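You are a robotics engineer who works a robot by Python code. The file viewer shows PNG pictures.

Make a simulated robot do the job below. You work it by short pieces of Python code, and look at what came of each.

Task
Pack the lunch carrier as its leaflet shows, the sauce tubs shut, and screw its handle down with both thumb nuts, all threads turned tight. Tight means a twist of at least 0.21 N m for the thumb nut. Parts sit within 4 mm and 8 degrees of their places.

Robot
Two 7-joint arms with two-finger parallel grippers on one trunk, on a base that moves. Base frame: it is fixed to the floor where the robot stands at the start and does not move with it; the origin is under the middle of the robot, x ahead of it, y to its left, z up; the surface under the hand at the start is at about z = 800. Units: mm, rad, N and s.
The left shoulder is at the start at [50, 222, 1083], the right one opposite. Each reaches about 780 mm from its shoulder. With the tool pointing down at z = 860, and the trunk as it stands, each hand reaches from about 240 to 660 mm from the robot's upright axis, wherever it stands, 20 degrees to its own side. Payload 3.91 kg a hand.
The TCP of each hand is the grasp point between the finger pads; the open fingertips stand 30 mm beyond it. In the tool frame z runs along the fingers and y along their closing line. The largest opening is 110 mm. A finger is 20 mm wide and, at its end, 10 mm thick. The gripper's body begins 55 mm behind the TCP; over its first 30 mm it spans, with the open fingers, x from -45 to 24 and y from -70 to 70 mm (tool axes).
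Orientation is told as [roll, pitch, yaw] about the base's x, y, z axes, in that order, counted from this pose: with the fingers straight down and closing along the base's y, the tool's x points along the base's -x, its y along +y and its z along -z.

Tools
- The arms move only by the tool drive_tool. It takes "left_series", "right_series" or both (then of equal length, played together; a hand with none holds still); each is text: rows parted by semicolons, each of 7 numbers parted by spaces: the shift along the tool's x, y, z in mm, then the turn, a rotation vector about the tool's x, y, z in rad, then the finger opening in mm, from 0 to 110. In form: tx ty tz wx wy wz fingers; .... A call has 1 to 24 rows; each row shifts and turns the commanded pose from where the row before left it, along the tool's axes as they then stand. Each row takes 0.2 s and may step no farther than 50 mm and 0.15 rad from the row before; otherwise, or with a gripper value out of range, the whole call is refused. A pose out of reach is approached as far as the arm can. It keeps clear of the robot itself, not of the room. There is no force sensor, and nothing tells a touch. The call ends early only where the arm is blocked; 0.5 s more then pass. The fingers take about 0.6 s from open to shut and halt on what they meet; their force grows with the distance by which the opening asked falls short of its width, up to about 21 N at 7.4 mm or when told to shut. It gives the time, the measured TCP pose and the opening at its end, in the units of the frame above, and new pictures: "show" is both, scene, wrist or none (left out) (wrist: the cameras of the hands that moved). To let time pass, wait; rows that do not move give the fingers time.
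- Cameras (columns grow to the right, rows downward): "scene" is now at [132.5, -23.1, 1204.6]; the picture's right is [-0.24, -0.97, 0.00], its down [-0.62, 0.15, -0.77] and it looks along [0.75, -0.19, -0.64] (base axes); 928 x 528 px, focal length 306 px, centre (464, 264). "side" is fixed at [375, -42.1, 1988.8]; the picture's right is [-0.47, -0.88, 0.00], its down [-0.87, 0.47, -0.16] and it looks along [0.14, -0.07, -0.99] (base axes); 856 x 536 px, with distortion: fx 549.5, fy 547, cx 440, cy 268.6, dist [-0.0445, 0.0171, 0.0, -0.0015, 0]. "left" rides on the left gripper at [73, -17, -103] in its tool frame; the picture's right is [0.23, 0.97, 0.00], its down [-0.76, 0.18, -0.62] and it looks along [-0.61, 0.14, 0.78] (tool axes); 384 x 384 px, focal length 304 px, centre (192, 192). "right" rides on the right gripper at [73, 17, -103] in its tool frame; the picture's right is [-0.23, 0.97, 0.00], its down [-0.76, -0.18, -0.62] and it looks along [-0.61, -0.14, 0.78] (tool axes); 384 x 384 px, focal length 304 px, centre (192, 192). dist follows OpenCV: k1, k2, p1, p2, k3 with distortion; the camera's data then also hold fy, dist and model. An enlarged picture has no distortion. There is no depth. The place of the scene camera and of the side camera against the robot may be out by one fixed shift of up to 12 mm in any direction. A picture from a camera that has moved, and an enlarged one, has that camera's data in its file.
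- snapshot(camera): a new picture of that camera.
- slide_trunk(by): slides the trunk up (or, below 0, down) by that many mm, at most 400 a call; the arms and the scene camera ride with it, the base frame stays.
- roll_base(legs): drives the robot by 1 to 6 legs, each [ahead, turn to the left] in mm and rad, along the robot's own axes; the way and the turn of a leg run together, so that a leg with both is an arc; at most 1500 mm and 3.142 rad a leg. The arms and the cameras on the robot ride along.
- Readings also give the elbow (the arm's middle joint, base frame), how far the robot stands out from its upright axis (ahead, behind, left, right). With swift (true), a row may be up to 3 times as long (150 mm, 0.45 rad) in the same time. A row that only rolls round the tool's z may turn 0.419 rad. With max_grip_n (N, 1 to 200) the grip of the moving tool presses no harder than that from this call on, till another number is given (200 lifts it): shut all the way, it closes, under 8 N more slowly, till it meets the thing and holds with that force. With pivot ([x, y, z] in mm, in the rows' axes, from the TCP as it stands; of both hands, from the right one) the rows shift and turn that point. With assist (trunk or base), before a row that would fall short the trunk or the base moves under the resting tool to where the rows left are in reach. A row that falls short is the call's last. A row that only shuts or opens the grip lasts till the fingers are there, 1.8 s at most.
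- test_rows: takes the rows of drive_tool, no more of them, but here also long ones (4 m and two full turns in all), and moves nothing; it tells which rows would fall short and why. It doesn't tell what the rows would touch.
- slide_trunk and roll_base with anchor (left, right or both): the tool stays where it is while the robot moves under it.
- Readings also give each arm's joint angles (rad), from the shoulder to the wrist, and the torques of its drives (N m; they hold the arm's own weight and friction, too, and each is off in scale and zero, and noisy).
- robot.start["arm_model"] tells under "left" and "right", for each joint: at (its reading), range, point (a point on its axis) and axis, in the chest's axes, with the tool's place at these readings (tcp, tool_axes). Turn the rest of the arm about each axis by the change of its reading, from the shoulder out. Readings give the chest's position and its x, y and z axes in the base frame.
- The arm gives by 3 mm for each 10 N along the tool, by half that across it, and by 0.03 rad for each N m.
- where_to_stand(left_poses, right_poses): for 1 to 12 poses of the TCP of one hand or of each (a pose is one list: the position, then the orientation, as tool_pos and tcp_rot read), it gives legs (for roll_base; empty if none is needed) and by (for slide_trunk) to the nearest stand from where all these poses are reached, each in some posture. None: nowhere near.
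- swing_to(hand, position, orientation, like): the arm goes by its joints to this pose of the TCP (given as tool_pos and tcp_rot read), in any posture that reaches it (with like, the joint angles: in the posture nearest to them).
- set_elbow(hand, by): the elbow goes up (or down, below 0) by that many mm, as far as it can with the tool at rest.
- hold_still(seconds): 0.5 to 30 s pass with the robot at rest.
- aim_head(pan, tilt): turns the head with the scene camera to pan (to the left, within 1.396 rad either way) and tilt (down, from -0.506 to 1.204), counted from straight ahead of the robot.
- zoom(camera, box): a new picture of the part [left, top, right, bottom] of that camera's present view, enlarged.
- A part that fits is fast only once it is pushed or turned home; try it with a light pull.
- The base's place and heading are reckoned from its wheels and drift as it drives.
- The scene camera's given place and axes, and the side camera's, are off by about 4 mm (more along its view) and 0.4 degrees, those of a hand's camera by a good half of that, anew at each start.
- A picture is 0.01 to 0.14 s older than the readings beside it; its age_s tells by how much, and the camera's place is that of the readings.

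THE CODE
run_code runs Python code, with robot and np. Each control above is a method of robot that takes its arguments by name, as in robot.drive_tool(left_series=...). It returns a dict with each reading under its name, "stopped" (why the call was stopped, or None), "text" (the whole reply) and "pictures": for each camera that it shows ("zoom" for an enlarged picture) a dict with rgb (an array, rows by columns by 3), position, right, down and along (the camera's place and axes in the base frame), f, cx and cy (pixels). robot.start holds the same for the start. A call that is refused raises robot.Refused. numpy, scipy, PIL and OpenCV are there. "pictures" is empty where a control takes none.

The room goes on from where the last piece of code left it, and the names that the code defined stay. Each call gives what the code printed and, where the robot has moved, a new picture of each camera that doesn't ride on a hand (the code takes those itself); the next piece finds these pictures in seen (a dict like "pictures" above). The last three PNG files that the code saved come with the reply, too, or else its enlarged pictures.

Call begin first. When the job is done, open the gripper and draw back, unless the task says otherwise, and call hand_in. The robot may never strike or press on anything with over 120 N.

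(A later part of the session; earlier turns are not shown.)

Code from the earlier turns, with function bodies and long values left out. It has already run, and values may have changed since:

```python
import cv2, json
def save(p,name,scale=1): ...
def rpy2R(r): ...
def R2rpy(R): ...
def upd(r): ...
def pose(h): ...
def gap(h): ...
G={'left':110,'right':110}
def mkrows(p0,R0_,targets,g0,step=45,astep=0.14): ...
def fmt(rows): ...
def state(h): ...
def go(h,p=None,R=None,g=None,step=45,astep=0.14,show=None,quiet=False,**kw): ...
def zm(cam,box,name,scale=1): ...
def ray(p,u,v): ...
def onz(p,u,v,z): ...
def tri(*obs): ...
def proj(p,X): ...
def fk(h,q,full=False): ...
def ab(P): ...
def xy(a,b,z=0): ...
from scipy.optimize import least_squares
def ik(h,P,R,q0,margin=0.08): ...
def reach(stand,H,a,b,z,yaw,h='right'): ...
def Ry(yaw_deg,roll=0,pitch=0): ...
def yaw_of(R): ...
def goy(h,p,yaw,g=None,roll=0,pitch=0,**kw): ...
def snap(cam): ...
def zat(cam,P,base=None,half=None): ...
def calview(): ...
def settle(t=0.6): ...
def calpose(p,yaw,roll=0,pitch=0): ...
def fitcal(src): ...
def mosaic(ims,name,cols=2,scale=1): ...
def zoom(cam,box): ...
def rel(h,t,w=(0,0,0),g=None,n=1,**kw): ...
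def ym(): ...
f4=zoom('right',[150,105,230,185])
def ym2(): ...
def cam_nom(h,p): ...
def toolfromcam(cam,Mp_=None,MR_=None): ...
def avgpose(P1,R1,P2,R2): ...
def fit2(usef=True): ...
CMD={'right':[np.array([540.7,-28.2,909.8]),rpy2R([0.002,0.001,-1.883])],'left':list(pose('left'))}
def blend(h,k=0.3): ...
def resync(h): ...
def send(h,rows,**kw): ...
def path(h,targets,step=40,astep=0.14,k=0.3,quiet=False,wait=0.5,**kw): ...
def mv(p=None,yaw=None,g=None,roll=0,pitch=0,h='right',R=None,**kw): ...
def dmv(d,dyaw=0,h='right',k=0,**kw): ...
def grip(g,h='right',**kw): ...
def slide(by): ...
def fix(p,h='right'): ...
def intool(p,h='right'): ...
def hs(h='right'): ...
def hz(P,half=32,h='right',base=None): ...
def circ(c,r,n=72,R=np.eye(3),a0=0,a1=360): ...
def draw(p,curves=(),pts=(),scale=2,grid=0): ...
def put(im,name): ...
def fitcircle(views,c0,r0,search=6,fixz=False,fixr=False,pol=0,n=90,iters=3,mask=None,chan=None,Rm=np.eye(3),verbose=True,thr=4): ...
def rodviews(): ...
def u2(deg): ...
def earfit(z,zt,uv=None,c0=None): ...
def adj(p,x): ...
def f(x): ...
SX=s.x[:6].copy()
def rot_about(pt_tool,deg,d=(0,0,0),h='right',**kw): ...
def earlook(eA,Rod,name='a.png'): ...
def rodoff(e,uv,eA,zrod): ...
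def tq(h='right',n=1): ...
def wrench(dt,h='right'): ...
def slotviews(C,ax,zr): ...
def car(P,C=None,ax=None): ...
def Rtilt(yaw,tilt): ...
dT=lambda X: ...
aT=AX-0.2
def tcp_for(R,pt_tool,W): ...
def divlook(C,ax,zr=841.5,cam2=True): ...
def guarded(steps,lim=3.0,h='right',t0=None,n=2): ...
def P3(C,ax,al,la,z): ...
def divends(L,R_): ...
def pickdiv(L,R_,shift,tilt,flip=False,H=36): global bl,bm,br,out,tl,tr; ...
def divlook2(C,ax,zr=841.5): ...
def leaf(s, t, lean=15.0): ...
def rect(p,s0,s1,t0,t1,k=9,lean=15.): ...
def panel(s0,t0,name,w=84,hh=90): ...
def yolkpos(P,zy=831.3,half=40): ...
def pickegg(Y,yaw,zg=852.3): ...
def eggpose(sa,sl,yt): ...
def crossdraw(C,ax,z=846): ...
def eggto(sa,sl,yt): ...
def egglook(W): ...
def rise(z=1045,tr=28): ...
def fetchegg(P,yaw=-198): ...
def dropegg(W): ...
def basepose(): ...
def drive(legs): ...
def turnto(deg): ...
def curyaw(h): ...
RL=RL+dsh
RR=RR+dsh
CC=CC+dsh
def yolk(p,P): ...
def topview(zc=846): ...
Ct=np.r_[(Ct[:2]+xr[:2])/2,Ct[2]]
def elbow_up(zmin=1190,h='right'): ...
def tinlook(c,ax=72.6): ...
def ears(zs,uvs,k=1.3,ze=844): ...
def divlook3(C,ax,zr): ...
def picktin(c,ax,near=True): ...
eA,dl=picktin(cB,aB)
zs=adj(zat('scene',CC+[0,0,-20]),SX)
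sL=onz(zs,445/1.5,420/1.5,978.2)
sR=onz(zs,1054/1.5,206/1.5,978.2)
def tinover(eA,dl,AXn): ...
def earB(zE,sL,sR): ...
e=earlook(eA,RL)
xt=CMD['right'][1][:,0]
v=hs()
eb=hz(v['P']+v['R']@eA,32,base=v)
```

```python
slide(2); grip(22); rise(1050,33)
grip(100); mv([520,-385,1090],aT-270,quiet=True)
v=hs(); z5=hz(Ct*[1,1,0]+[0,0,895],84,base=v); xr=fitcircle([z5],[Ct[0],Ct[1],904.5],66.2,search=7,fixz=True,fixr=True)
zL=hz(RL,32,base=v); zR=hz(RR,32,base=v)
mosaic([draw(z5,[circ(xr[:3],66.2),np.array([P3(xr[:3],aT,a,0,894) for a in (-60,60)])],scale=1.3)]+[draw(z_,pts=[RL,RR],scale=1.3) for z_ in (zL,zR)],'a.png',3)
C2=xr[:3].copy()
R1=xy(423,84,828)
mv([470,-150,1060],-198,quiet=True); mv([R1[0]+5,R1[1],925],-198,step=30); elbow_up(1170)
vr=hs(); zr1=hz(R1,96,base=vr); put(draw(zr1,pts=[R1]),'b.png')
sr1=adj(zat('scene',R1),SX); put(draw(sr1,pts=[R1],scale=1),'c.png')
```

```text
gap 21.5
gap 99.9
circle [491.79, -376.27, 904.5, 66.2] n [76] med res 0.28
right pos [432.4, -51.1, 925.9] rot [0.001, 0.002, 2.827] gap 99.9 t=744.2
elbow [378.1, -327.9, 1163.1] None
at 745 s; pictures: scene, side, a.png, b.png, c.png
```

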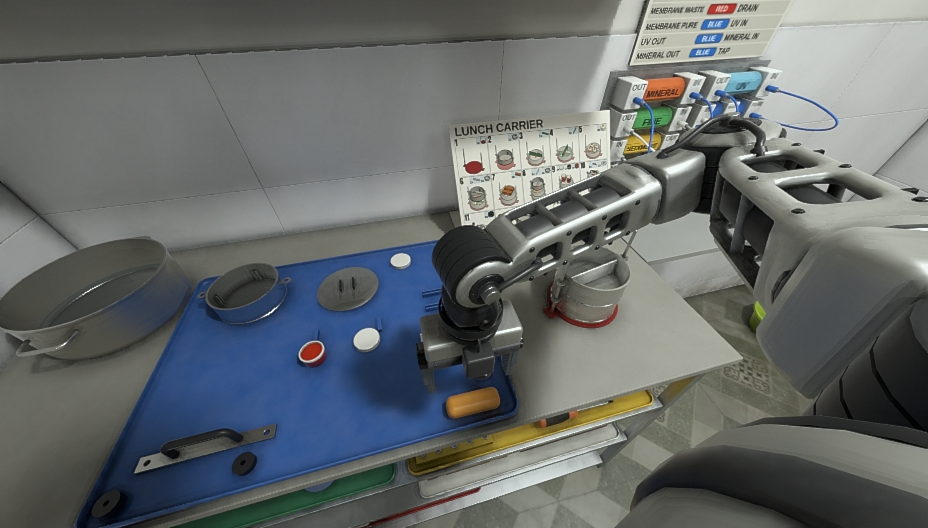

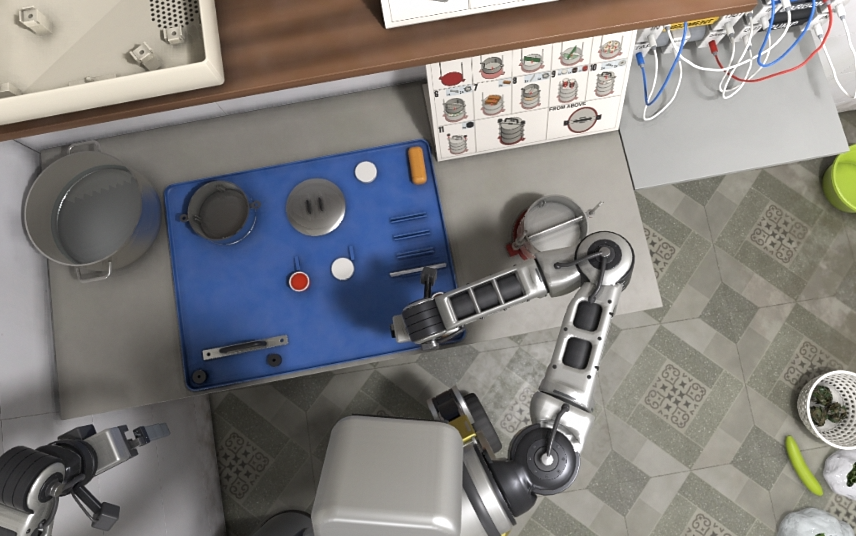

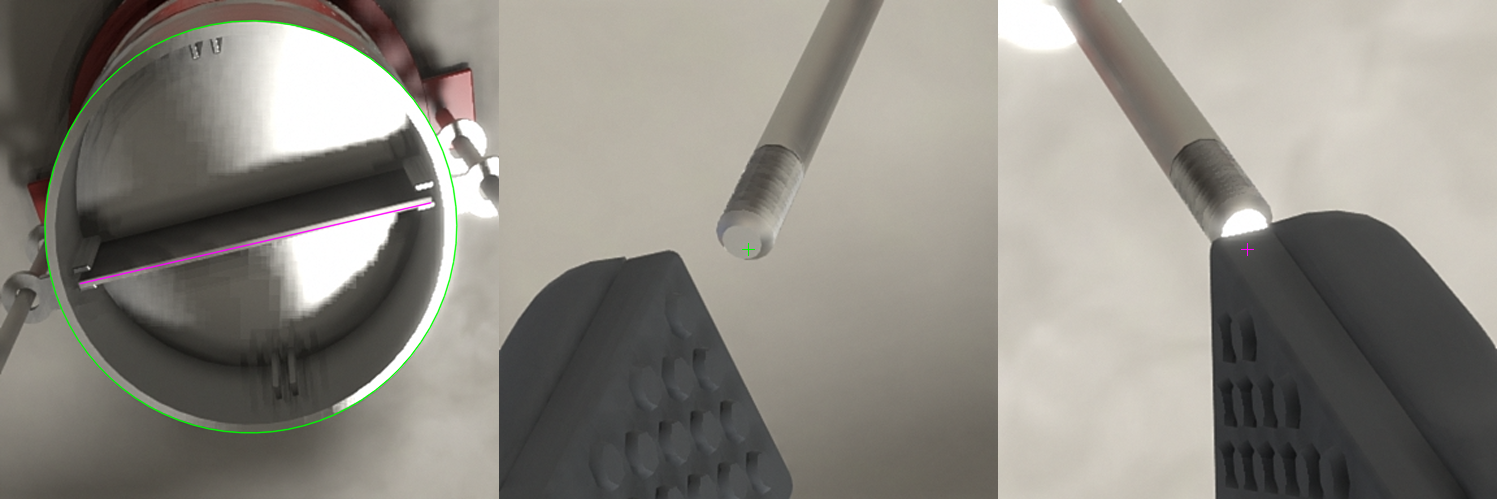

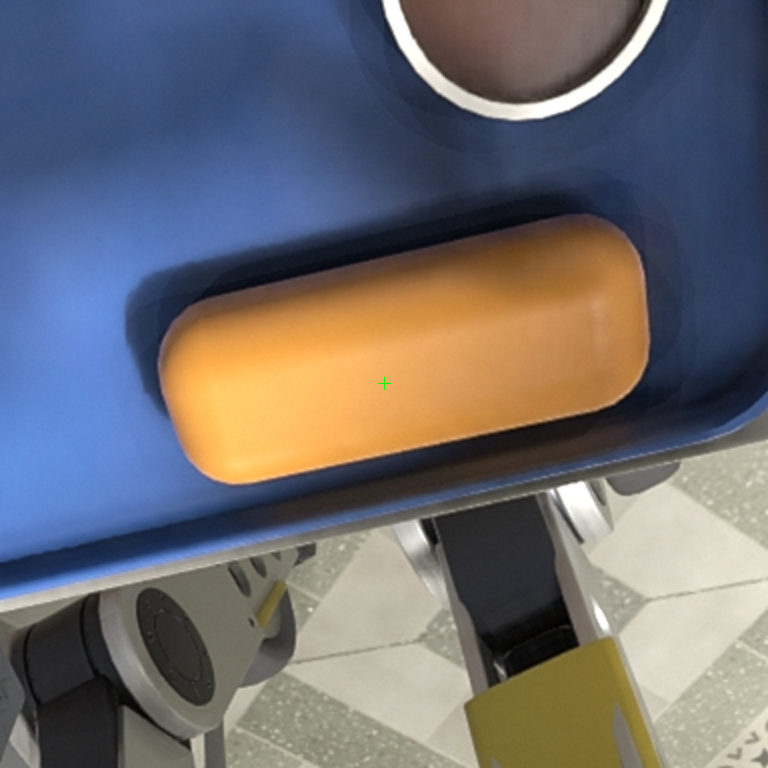

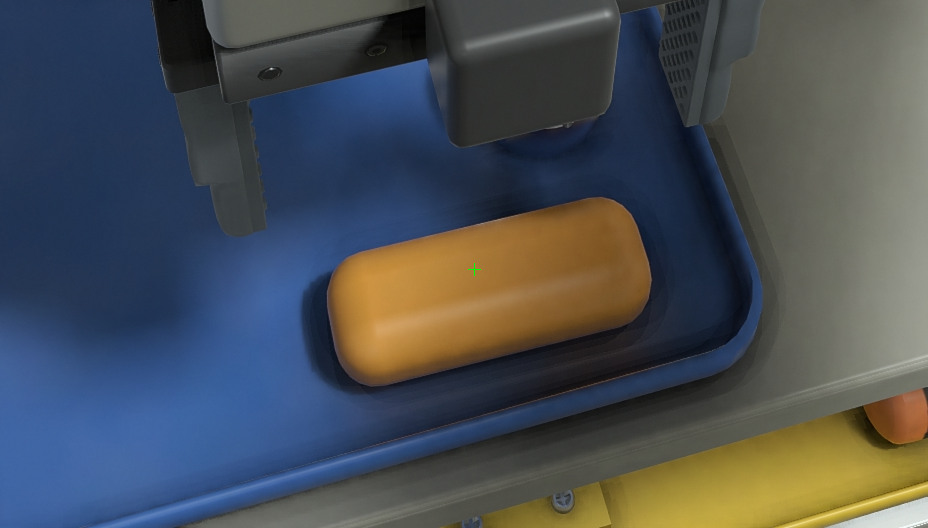

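```python
def rollmask(p,P):
    a=p['rgb'].astype(np.float32); m=((a[...,0]-a[...,2])>0.25*a[...,0]+6)&(a[...,0]>a[...,1]*1.12)
    m=cv2.morphologyEx(m.astype(np.uint8),cv2.MORPH_OPEN,np.ones((3,3),np.uint8))
    n,lab,st,cen=cv2.connectedComponentsWithStats(m); u,v=proj(p,P)[0].astype(int)
    return (lab==lab[v,u]).astype(np.uint8)
def planes(p,m,n=48,keep=None):
    ys,xs=np.nonzero(m); pts=cv2.convexHull(np.c_[xs,ys].astype(np.float32))[:,0]+0.5; N=[]
    Rc=np.c_[p['right'],p['down'],p['along']]
    for t in np.linspace(0,2*np.pi,n,endpoint=False):
        d=np.array([np.cos(t),np.sin(t)]); s_=pts@d; i=s_.argmax(); h=s_[i]+0.5
        if keep is not None and not keep(pts[i]): continue
        l=np.array([d[0]*p['f'],d[1]*p['f'],d[0]*p['cx']+d[1]*p['cy']-h]); w=Rc@l; N.append(w/np.linalg.norm(w))
    return np.array(N),np.array(p['position'])
def fitroll(views,c0,a0,z0,dims=None,w=None):
    PL=[planes(p,rollmask(p,[c0[0],c0[1],z0+20])) for p in views]
    def f(x):
        L,W_,H,r=x[3:7]; c=np.array([x[0],x[1],z0+H/2]); A_=[u2(x[2]),u2(x[2]+90),np.array([0,0,1.])]; res=[]
        for k,(N,o) in enumerate(PL):
            res+=list(((c-o)@N.T+sum(np.abs(N@a)*(h/2-r) for a,h in zip(A_,(L,W_,H)))+r)*(1 if w is None else w[k]))
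        return np.r_[res,(x[3:7]-(dims if dims is not None else [86,32,26,9]))*(20 if dims is not None else 0.05)]
    s=least_squares(f,[c0[0],c0[1],a0,86,32,26,9],loss='soft_l1',f_scale=0.3); print('roll',np.round(s.x,2).tolist(),'res',np.round(np.median(np.abs(s.fun)),2)); return s.x
x1=fitroll([zr1],R1,72,802); x1b=fitroll([zr1,sr1],R1,72,802); x1=fitroll([zr1],R1,72,802,dims=[86,32,26,x1[6]])
```

```text
roll [425.94, -53.69, 71.0, 86.65, 32.16, 25.24, 11.23] res 0.08
roll [426.37, -54.32, 71.05, 85.49, 30.99, 27.69, 11.15] res 0.2
roll [426.13, -53.78, 70.98, 86.0, 32.0, 26.0, 11.23] res 0.1
at 745 s; pictures: none, as the robot has not moved
```

```python
def pickroll(x,yaw,off):
    c=np.array([x[0],x[1],0]); g=c+off*u2(yaw+180)
    mv([g[0],g[1],890],yaw,g=100,step=20)
    v=hs(); d=g-v['P']; d[2]=0; print('off',d)
    dmv(0.7*d+[0,0,852-v['P'][2]],step=15)
    grip(92); grip(0,max_grip_n=12)
    v=hs(); zt=v['P'][2]-802
    x0=fitroll([v],c,x[2],802,dims=[86,32,26,11.2]); print('tcp',v['P'],'bottom depth',zt)
    dmv([0,0,35],step=10)
    v=hs(); sz=adj(zat('scene',v['P']-[0,0,30]),SX)
    mosaic([draw(v,scale=1.375),sz['rgb'][:,200:728]],'a.png'); print(gap('right'))
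    return zt,v
zt,v=pickroll(x1,x1[2]-270,7)
```

```text
right pos [432.2, -54.9, 889.9] rot [0.001, 0.0, 2.813] gap 99.9 t=746.8
off [-0.2 -1.1  0. ]
right pos [433.5, -57.7, 850.8] rot [0.001, 0.0, 2.813] gap 99.9 t=748.4
gap 91.8
gap 73.9
roll [423.13, -52.98, 70.55, 85.99, 32.0, 25.99, 11.22] res 2.67
tcp [431.9 -56.7 851.6] bottom depth 49.55006435757923
right pos [433.5, -58.3, 885.2] rot [0.002, -0.003, 2.815] gap 65.1 t=752.9
65.1
at 753 s; pictures: scene, side, a.png
```

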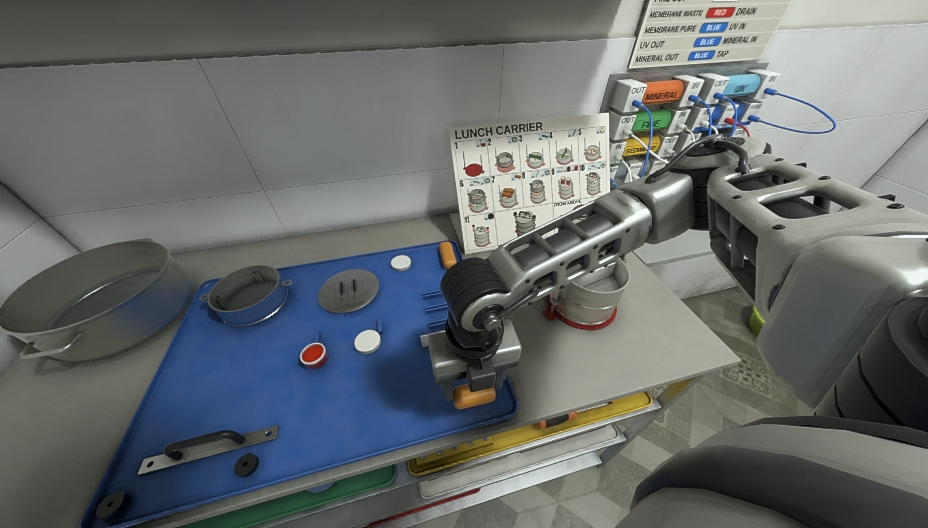

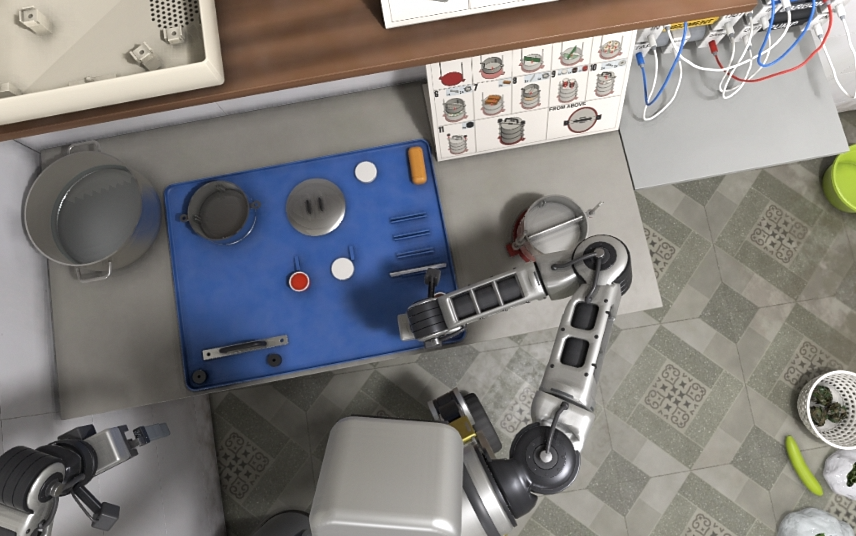

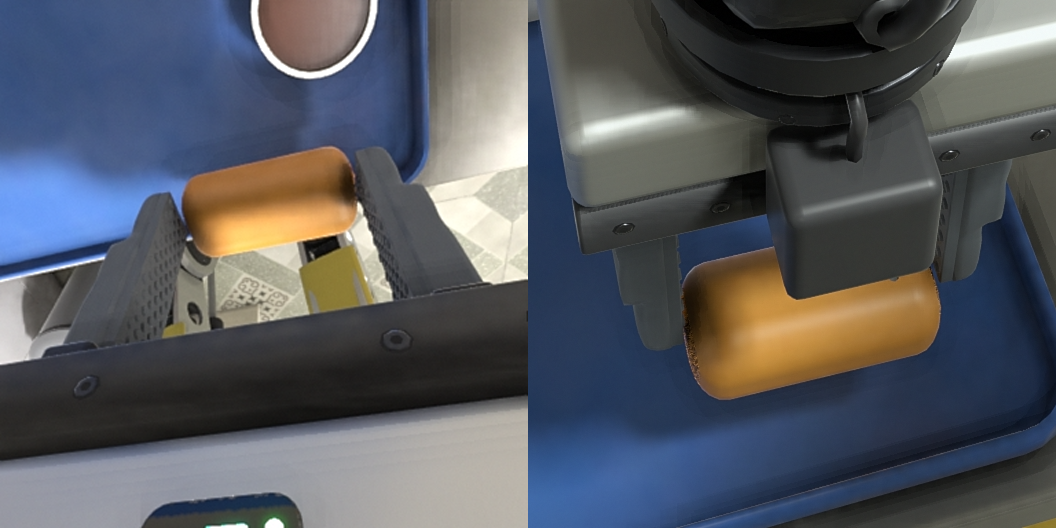

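```python
G['right']=69
dmv([0,0,-33.5],step=17,wait=0,max_grip_n=3)
grip(98)
gaps=[]
zz=hz(R1,110); x2=fitroll([zz],x1[:2],x1[2],802); ims=[zz]
settle(5); zz=hz(R1,110); x2=fitroll([zz],x1[:2],x1[2],802); ims.append(zz)
mosaic(ims,'a.png',2,1.5)
```

```text
right pos [433.8, -57.6, 854.4] rot [0.002, -0.003, 2.815] gap 70.8 t=753.6
gap 97.9
roll [424.4, -54.51, 70.46, 81.64, 34.75, 25.55, 11.32] res 0.21
roll [424.25, -54.44, 70.55, 81.93, 35.55, 25.51, 11.79] res 0.18
at 760 s; pictures: scene, side, a.png
```

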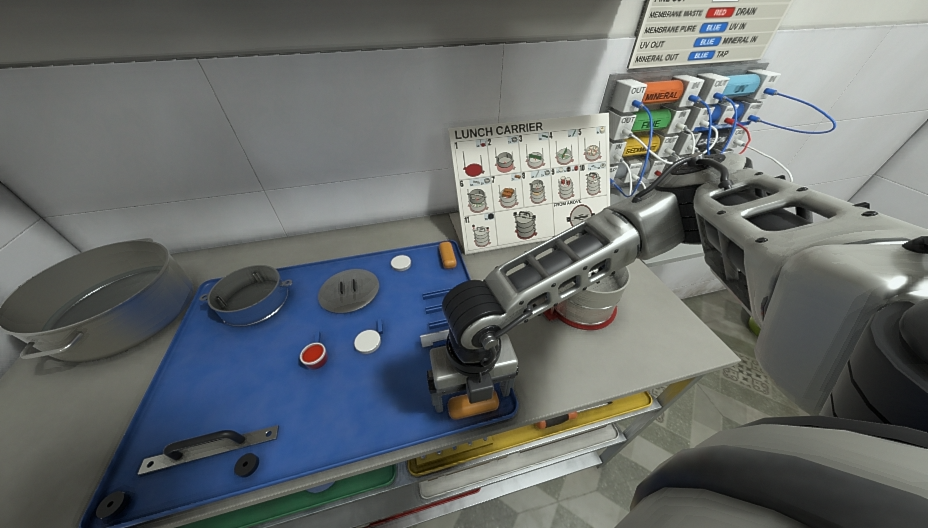

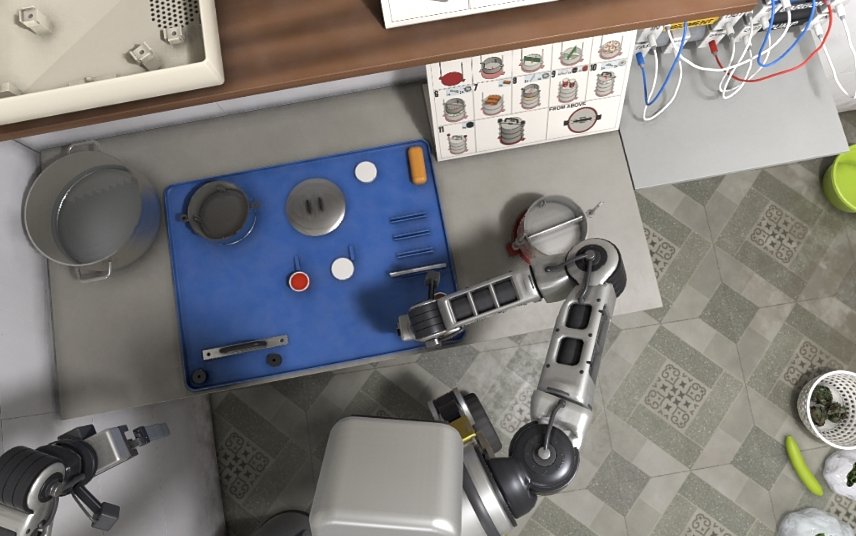

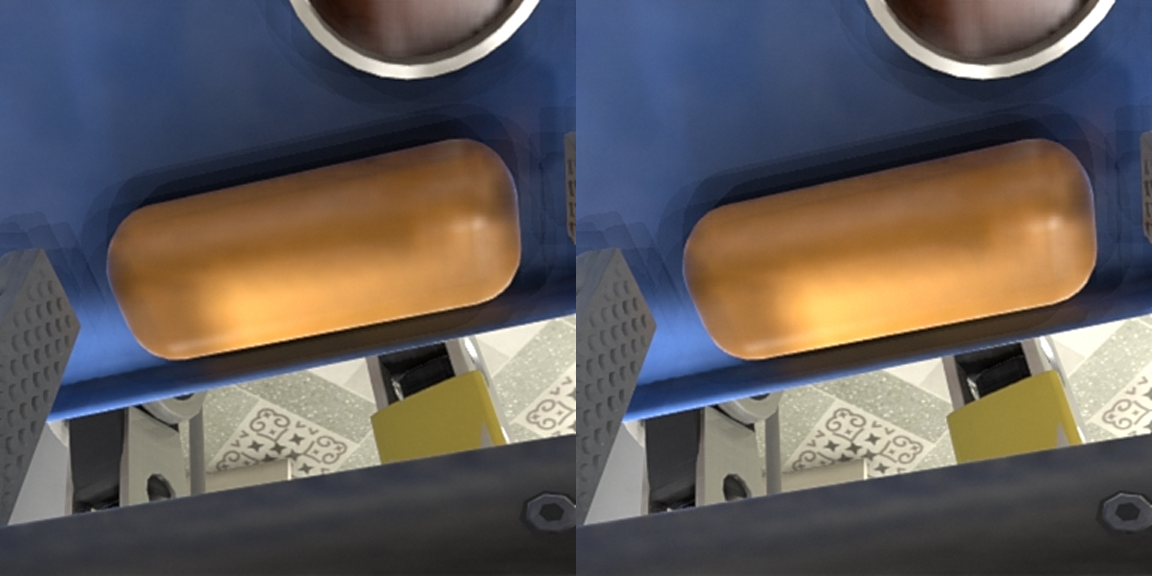

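```python
mv([R1[0]+5,R1[1],925],-198,step=20); elbow_up(1170)
for t in (1,30,30):
    settle(t); zz=hz(R1,96); x2=fitroll([zz],x1[:2],x1[2],802)
sr2=adj(zat('scene',R1),SX); x2b=fitroll([zz,sr2],x1[:2],x1[2],802)
mosaic([zr1,zz],'a.png',2,1.8); mosaic([sr1['rgb'][130:450,250:730],sr2['rgb'][130:450,250:730]],'b.png',2,1.3)
```

```text
right pos [435.5, -52.9, 924.0] rot [-0.001, 0.0, 2.824] gap 97.9 t=761.6
roll [426.81, -55.04, 71.02, 82.39, 31.73, 26.21, 11.0] res 0.06
roll [426.76, -55.01, 71.08, 82.43, 31.8, 26.09, 11.01] res 0.06
roll [426.77, -55.01, 71.06, 82.41, 31.76, 26.15, 11.0] res 0.06
roll [426.69, -55.28, 71.02, 81.94, 31.51, 26.33, 10.97] res 0.15
at 823 s; pictures: scene, side, a.png, b.png
```

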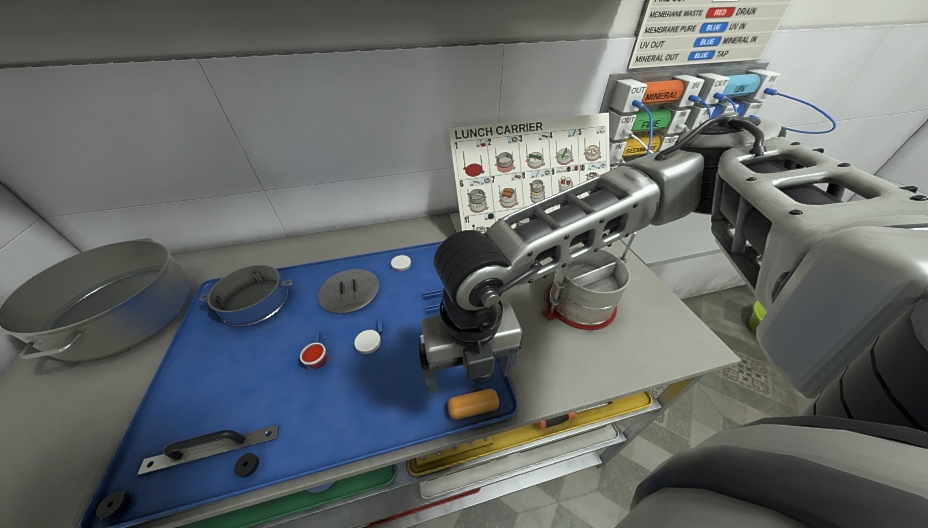

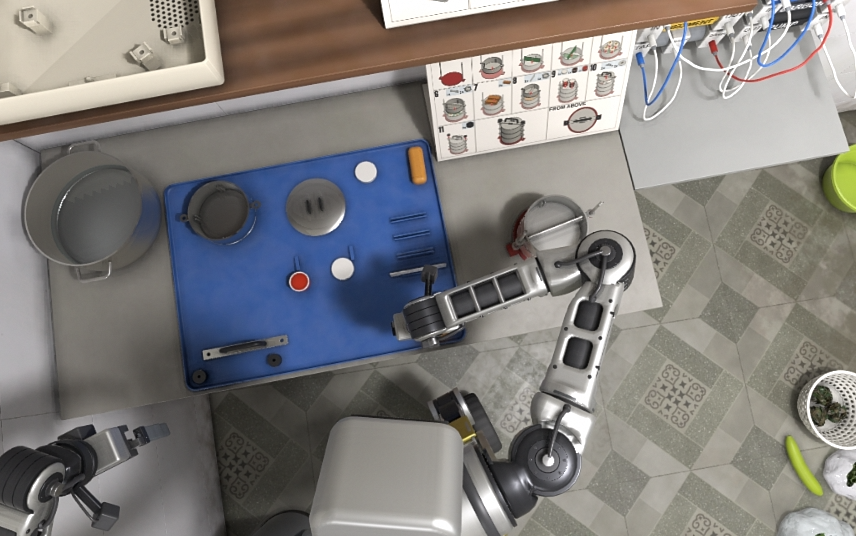

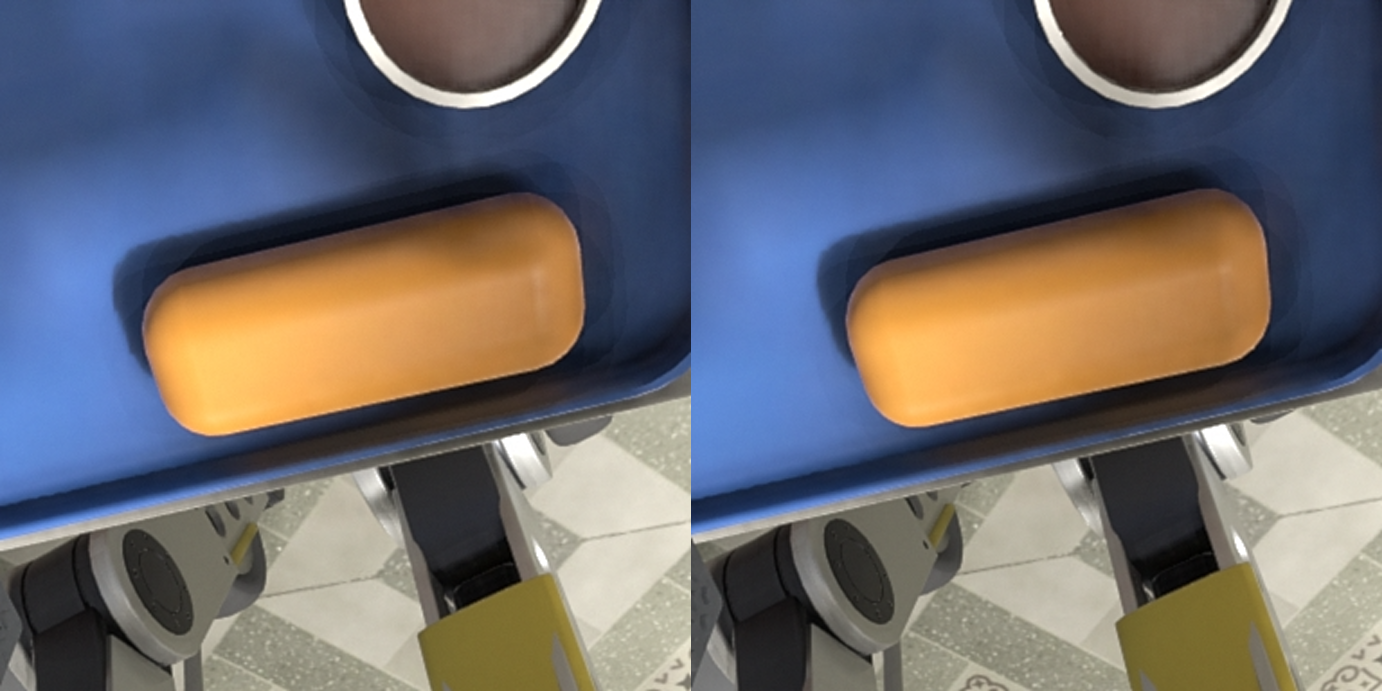

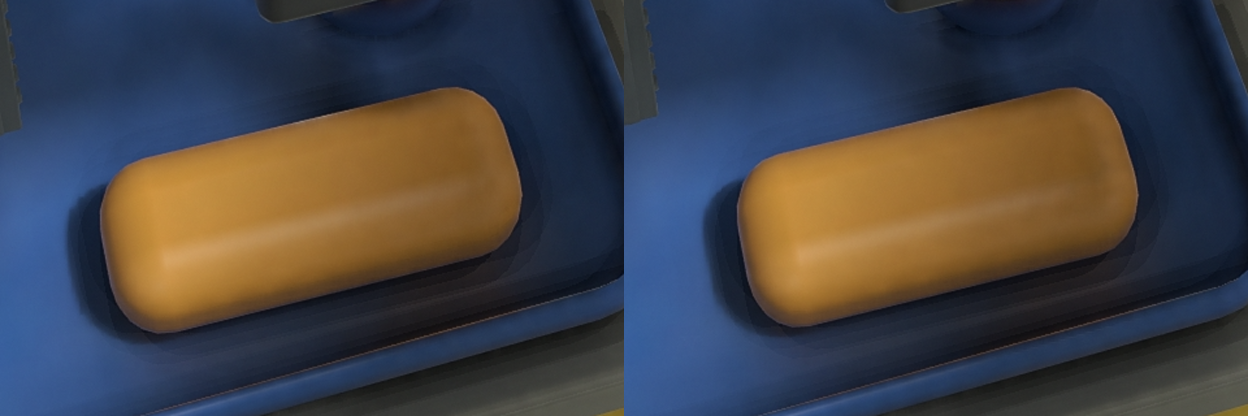

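```python
def pickroll(x,yaw,off,L):
    c=np.array([x[0],x[1],0]); g=c+off*u2(yaw+180)
    mv([g[0],g[1],890],yaw,g=L+13,step=20,max_grip_n=3)
    v=hs(); d=g-v['P']; d[2]=0; print('off',d)
    dmv(0.7*d+[0,0,853.3-v['P'][2]],step=15)
    v=hs(); zz=hz(np.array([c[0],c[1],820]),120,base=v)
    x0=fitroll([zz],c,x[2],802,dims=[L,32,26,11]); ct=zz['R'].T@(np.array([x0[0],x0[1],802])-zz['P']); print('roll bottom centre in tool',ct)
    grip(L+4); grip(L-3.5)
    dmv([0,0,12],step=6); settle(1); print('gap',gap('right'))
    v=hs(); sz=adj(zat('scene',v['P']-[0,0,30]),SX)
    mosaic([draw(v,scale=1.375),sz['rgb'][:,200:728]],'a.png')
    return ct
ct=pickroll(x2,x2[2]-270,7,82.2)
```

```text
right pos [434.9, -58.6, 887.9] rot [-0.003, 0.0, 2.816] gap 97.4 t=824.3
off [-2.   1.3  0. ]
right pos [433.3, -55.4, 855.6] rot [-0.003, -0.001, 2.816] gap 94.7 t=826.0
roll [427.2, -54.22, 70.62, 82.2, 32.0, 26.0, 11.0] res 0.17
roll bottom centre in tool [-6.3  0.6 53.4]
gap 90.6
gap 78.8
right pos [432.7, -55.6, 868.5] rot [0.0, -0.002, 2.815] gap 78.8 t=829.9
gap 78.8
at 831 s; pictures: scene, side, a.png
```

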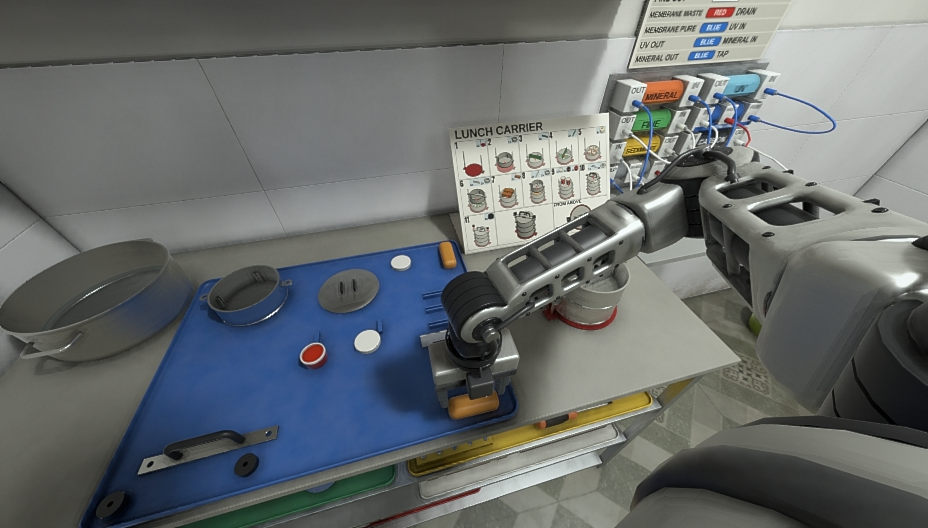

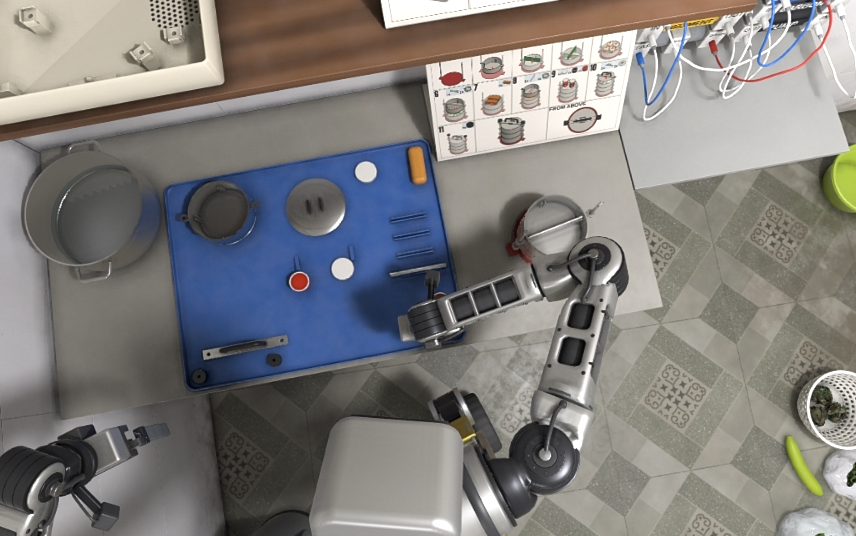

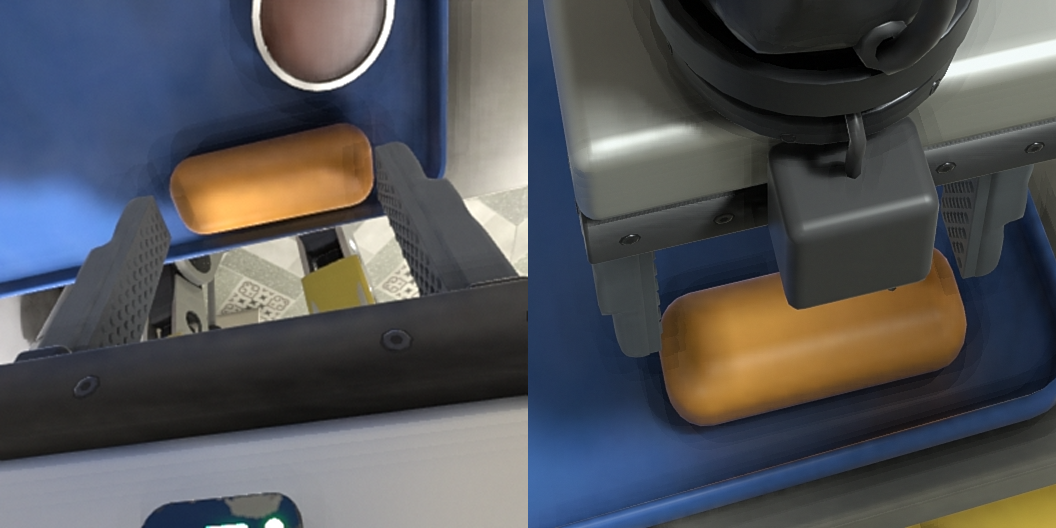

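```python
grip(95); settle(0.5)
v=hs(); zz=hz(np.array([x2[0],x2[1],820]),120,base=v); x0=fitroll([zz],x2[:2],x2[2],802,dims=[82.2,32,26,11])
ctw=np.array([x0[0],x0[1],802.]); d=ctw+6.5*CMD['right'][1][:,0]-v['P']; d[2]=0; print(d)
dmv(0.6*d+[0,0,-10],step=10); v=hs(); slide(850.5-v['P'][2]); v=hs(); print(v['P'])
zz=hz(np.array([x2[0],x2[1],820]),120,base=v); x0=fitroll([zz],x2[:2],x2[2],802,dims=[82.2,32,26,11]); ct=zz['R'].T@(np.array([x0[0],x0[1],802])-zz['P']); print('roll in tool',ct)
grip(77.5,max_grip_n=3.5); settle(1.5); print(gap('right'))
slide(12); settle(1); print('gap',gap('right'))
v=hs(); sz=adj(zat('scene',v['P']-[0,0,30]),SX)
mosaic([draw(v,scale=1.375),sz['rgb'][:,200:728]],'a.png')
```

```text
gap 94.9
roll [426.62, -55.31, 70.54, 82.21, 32.01, 26.01, 10.98] res 0.21
[-0.7 -1.1  0. ]
right pos [432.4, -58.7, 857.8] rot [0.0, -0.001, 2.814] gap 94.9 t=833.7
[432.7 -57.2 850.1]
roll [426.96, -54.54, 70.38, 82.2, 32.0, 26.0, 11.0] res 0.17
roll in tool [-6.2 -0.7 48.1]
gap 77.9
78.2
gap 78.1
at 841 s; pictures: scene, side, a.png
```

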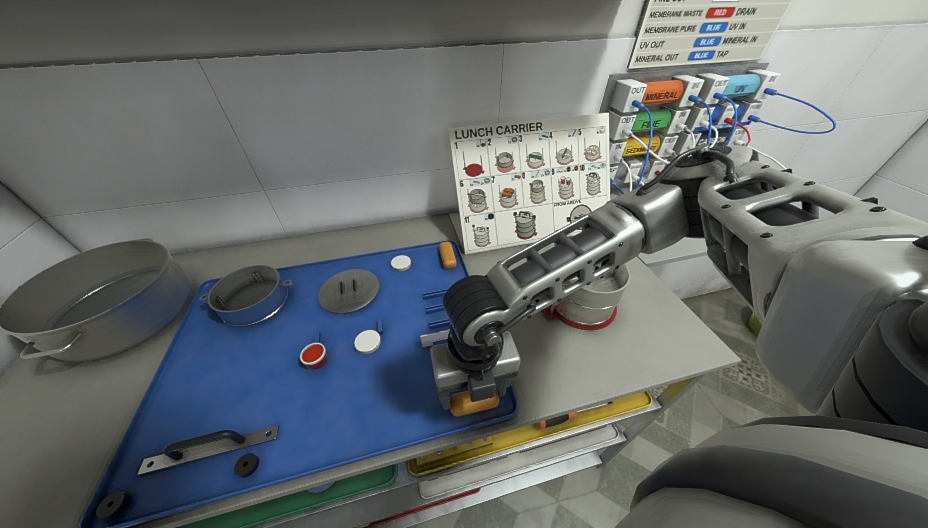

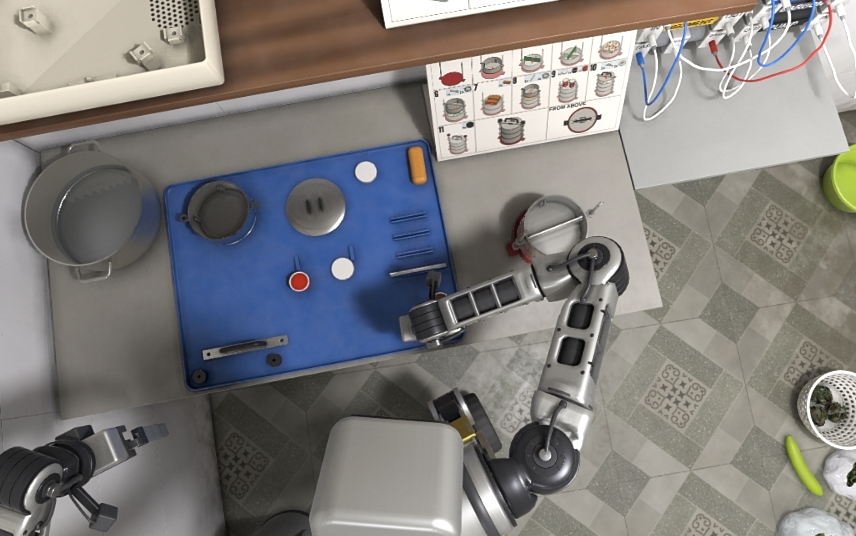

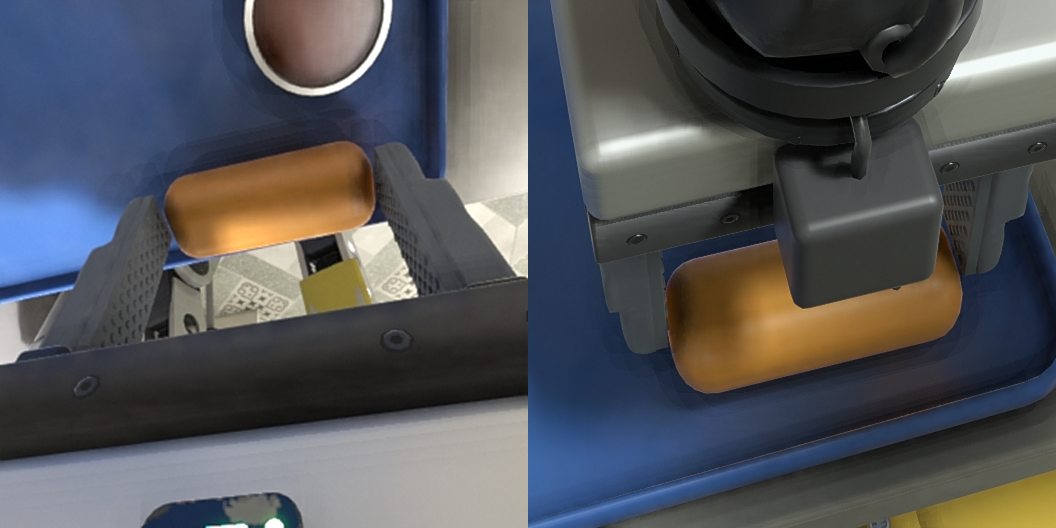

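```python
def onx(p,u,v,x):
    o,d=ray(p,u,v); return o+d*(x-o[0])/d[0]
t4=intool(f4)
for uv in [(935-499,783-499),(908-499,783-499),(535-499,864-499),(607-499,835-499),(862-499,615-499)]: print(onx(t4,uv[0]/1.3,uv[1]/1.3,10))
mv(CMD['right'][0]+[0,0,90],R=CMD['right'][1],step=20,quiet=True); elbow_up(1200)
C2=np.r_[(C2[:2]+Ct[:2])/2,904.5]
def rollto(sl,ct):
    yaw=aT-270; W=P3(C2,aT,0,23*sl,0); T=W-Ry(yaw)@(ct*[1,0,0]); p=CMD['right'][0]
    mv([p[0],p[1],1050],R=CMD['right'][1],step=20,quiet=True)
    mv([T[0],T[1],1050],yaw,step=20,astep=0.1,quiet=True); mv([T[0],T[1],965],yaw,step=15)
    return W
def rolllook(W,zb=None):
    v=hs(); z=hz(P3(C2,aT,0,0,900),130,base=v); x=fitcircle([z],C2,66.2,search=7,fixz=True,fixr=True)
    Wc=v['P']+v['R']@(ct*[1,0,1]); print('roll at',car(Wc,x[:3],aT).tolist(),'tcp',car(v['P'],x[:3],aT).tolist(),'gap',gap('right'))
    sz=adj(zat('scene',W+[0,0,930],half=100),SX)
    mosaic([draw(z,[circ(x[:3],66.2),np.array([P3(x[:3],aT,a,0,894) for a in (-60,60)])],scale=1.6),cv2.resize(sz['rgb'][:,200:728],(614,614))],'a.png'); return x
W=rollto(-1,ct); x=rolllook(W)
```

```text
[10.  13.3  0.9]
[10.  11.6  1.6]
[ 10.  -13.5   0.8]
[10.  -8.7  2.6]
[10.   9.6 26.9]
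elbow [376.6, -331.9, 1204.8] None
right pos [472.1, -375.0, 964.6] rot [0.002, -0.004, 3.024] gap 78.1 t=852.5
circle [490.87, -376.36, 904.5, 66.2] n [34] med res 0.41
roll at [-1.31, -24.91, 916.02] tcp [-1.15, -18.46, 964.07] gap 78.1
at 853 s; pictures: scene, side, a.png
```

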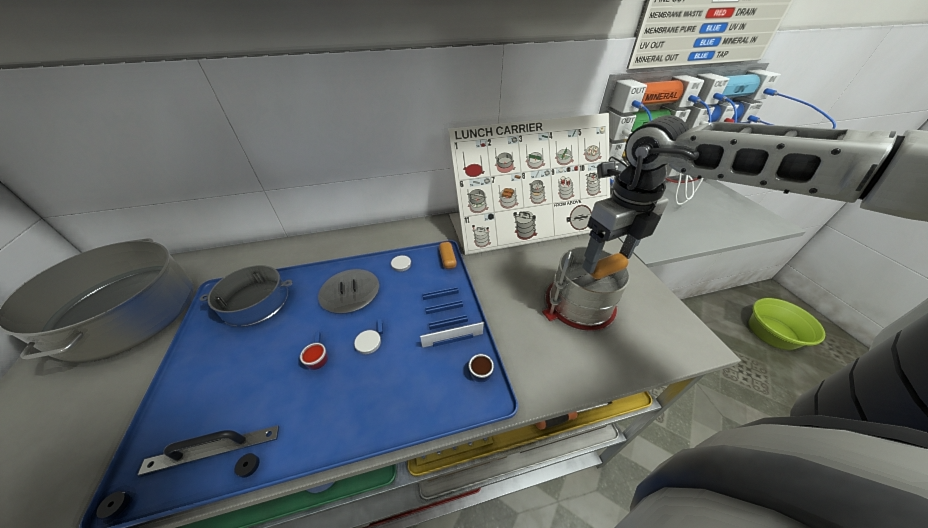

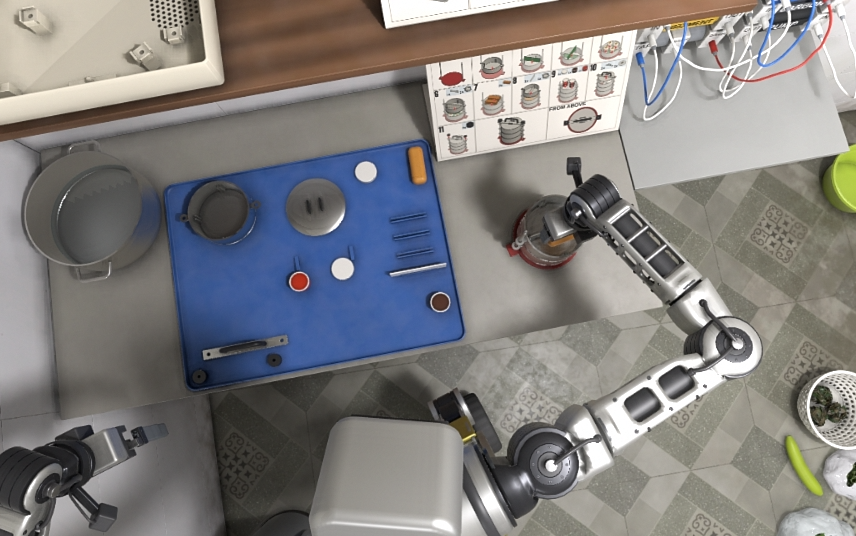

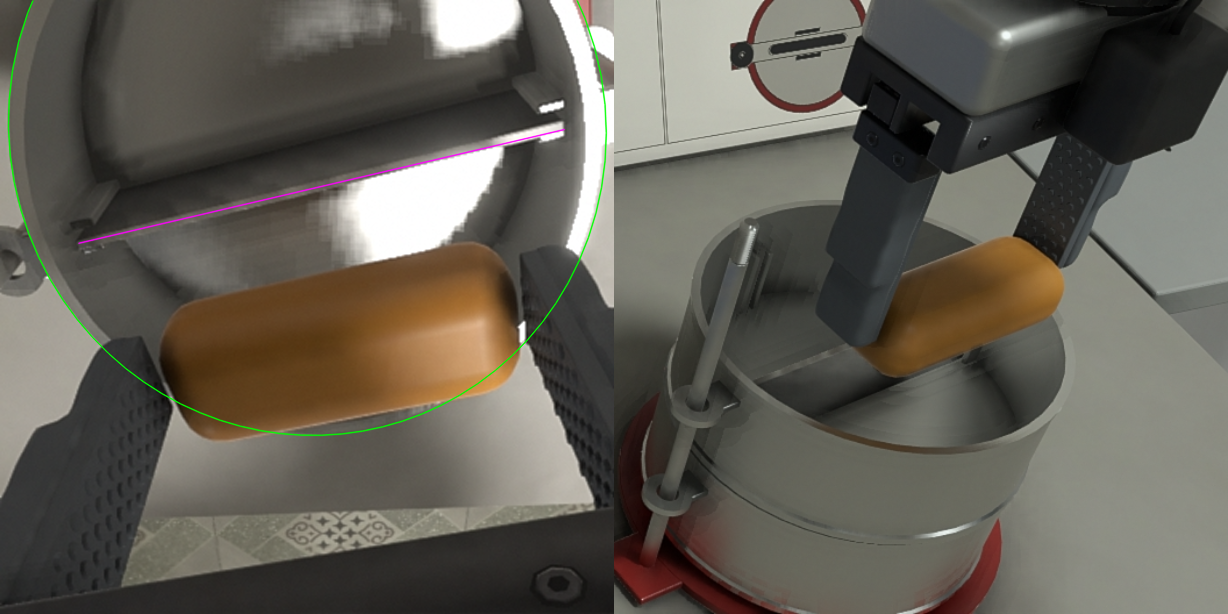

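```python
dmv(1.0*u2(aT)+1.9*u2(aT-90)+[0,0,-8])
x=rolllook(W)
res=guarded([8,4,8,6,4],lim=2.0)
x=rolllook(W)
```

```text
right pos [475.7, -375.1, 957.5] rot [0.002, -0.004, 3.024] gap 78.1 t=853.8
circle [494.77, -375.78, 904.5, 66.2] n [30] med res 0.53
roll at [-1.54, -25.49, 909.51] tcp [-1.43, -19.06, 957.57] gap 78.1
  down 8.0 z 949.6 F [-0.6 -0.6  0.5]
  down 12.0 z 944.3 F [-0.8 -0.2  0.5]
  down 20.0 z 937.1 F [-0.9 -0.1  1. ]
  down 26.0 z 931.4 F [-0.5 -0.3  0.5]
  down 30.0 z 926.5 F [-0.5 -0.1  0. ]
circle [494.95, -376.98, 904.5, 66.2] n [24] med res 0.43
roll at [-1.05, -26.11, 878.8] tcp [-0.92, -19.62, 926.84] gap 78.1
at 864 s; pictures: scene, side, a.png
```

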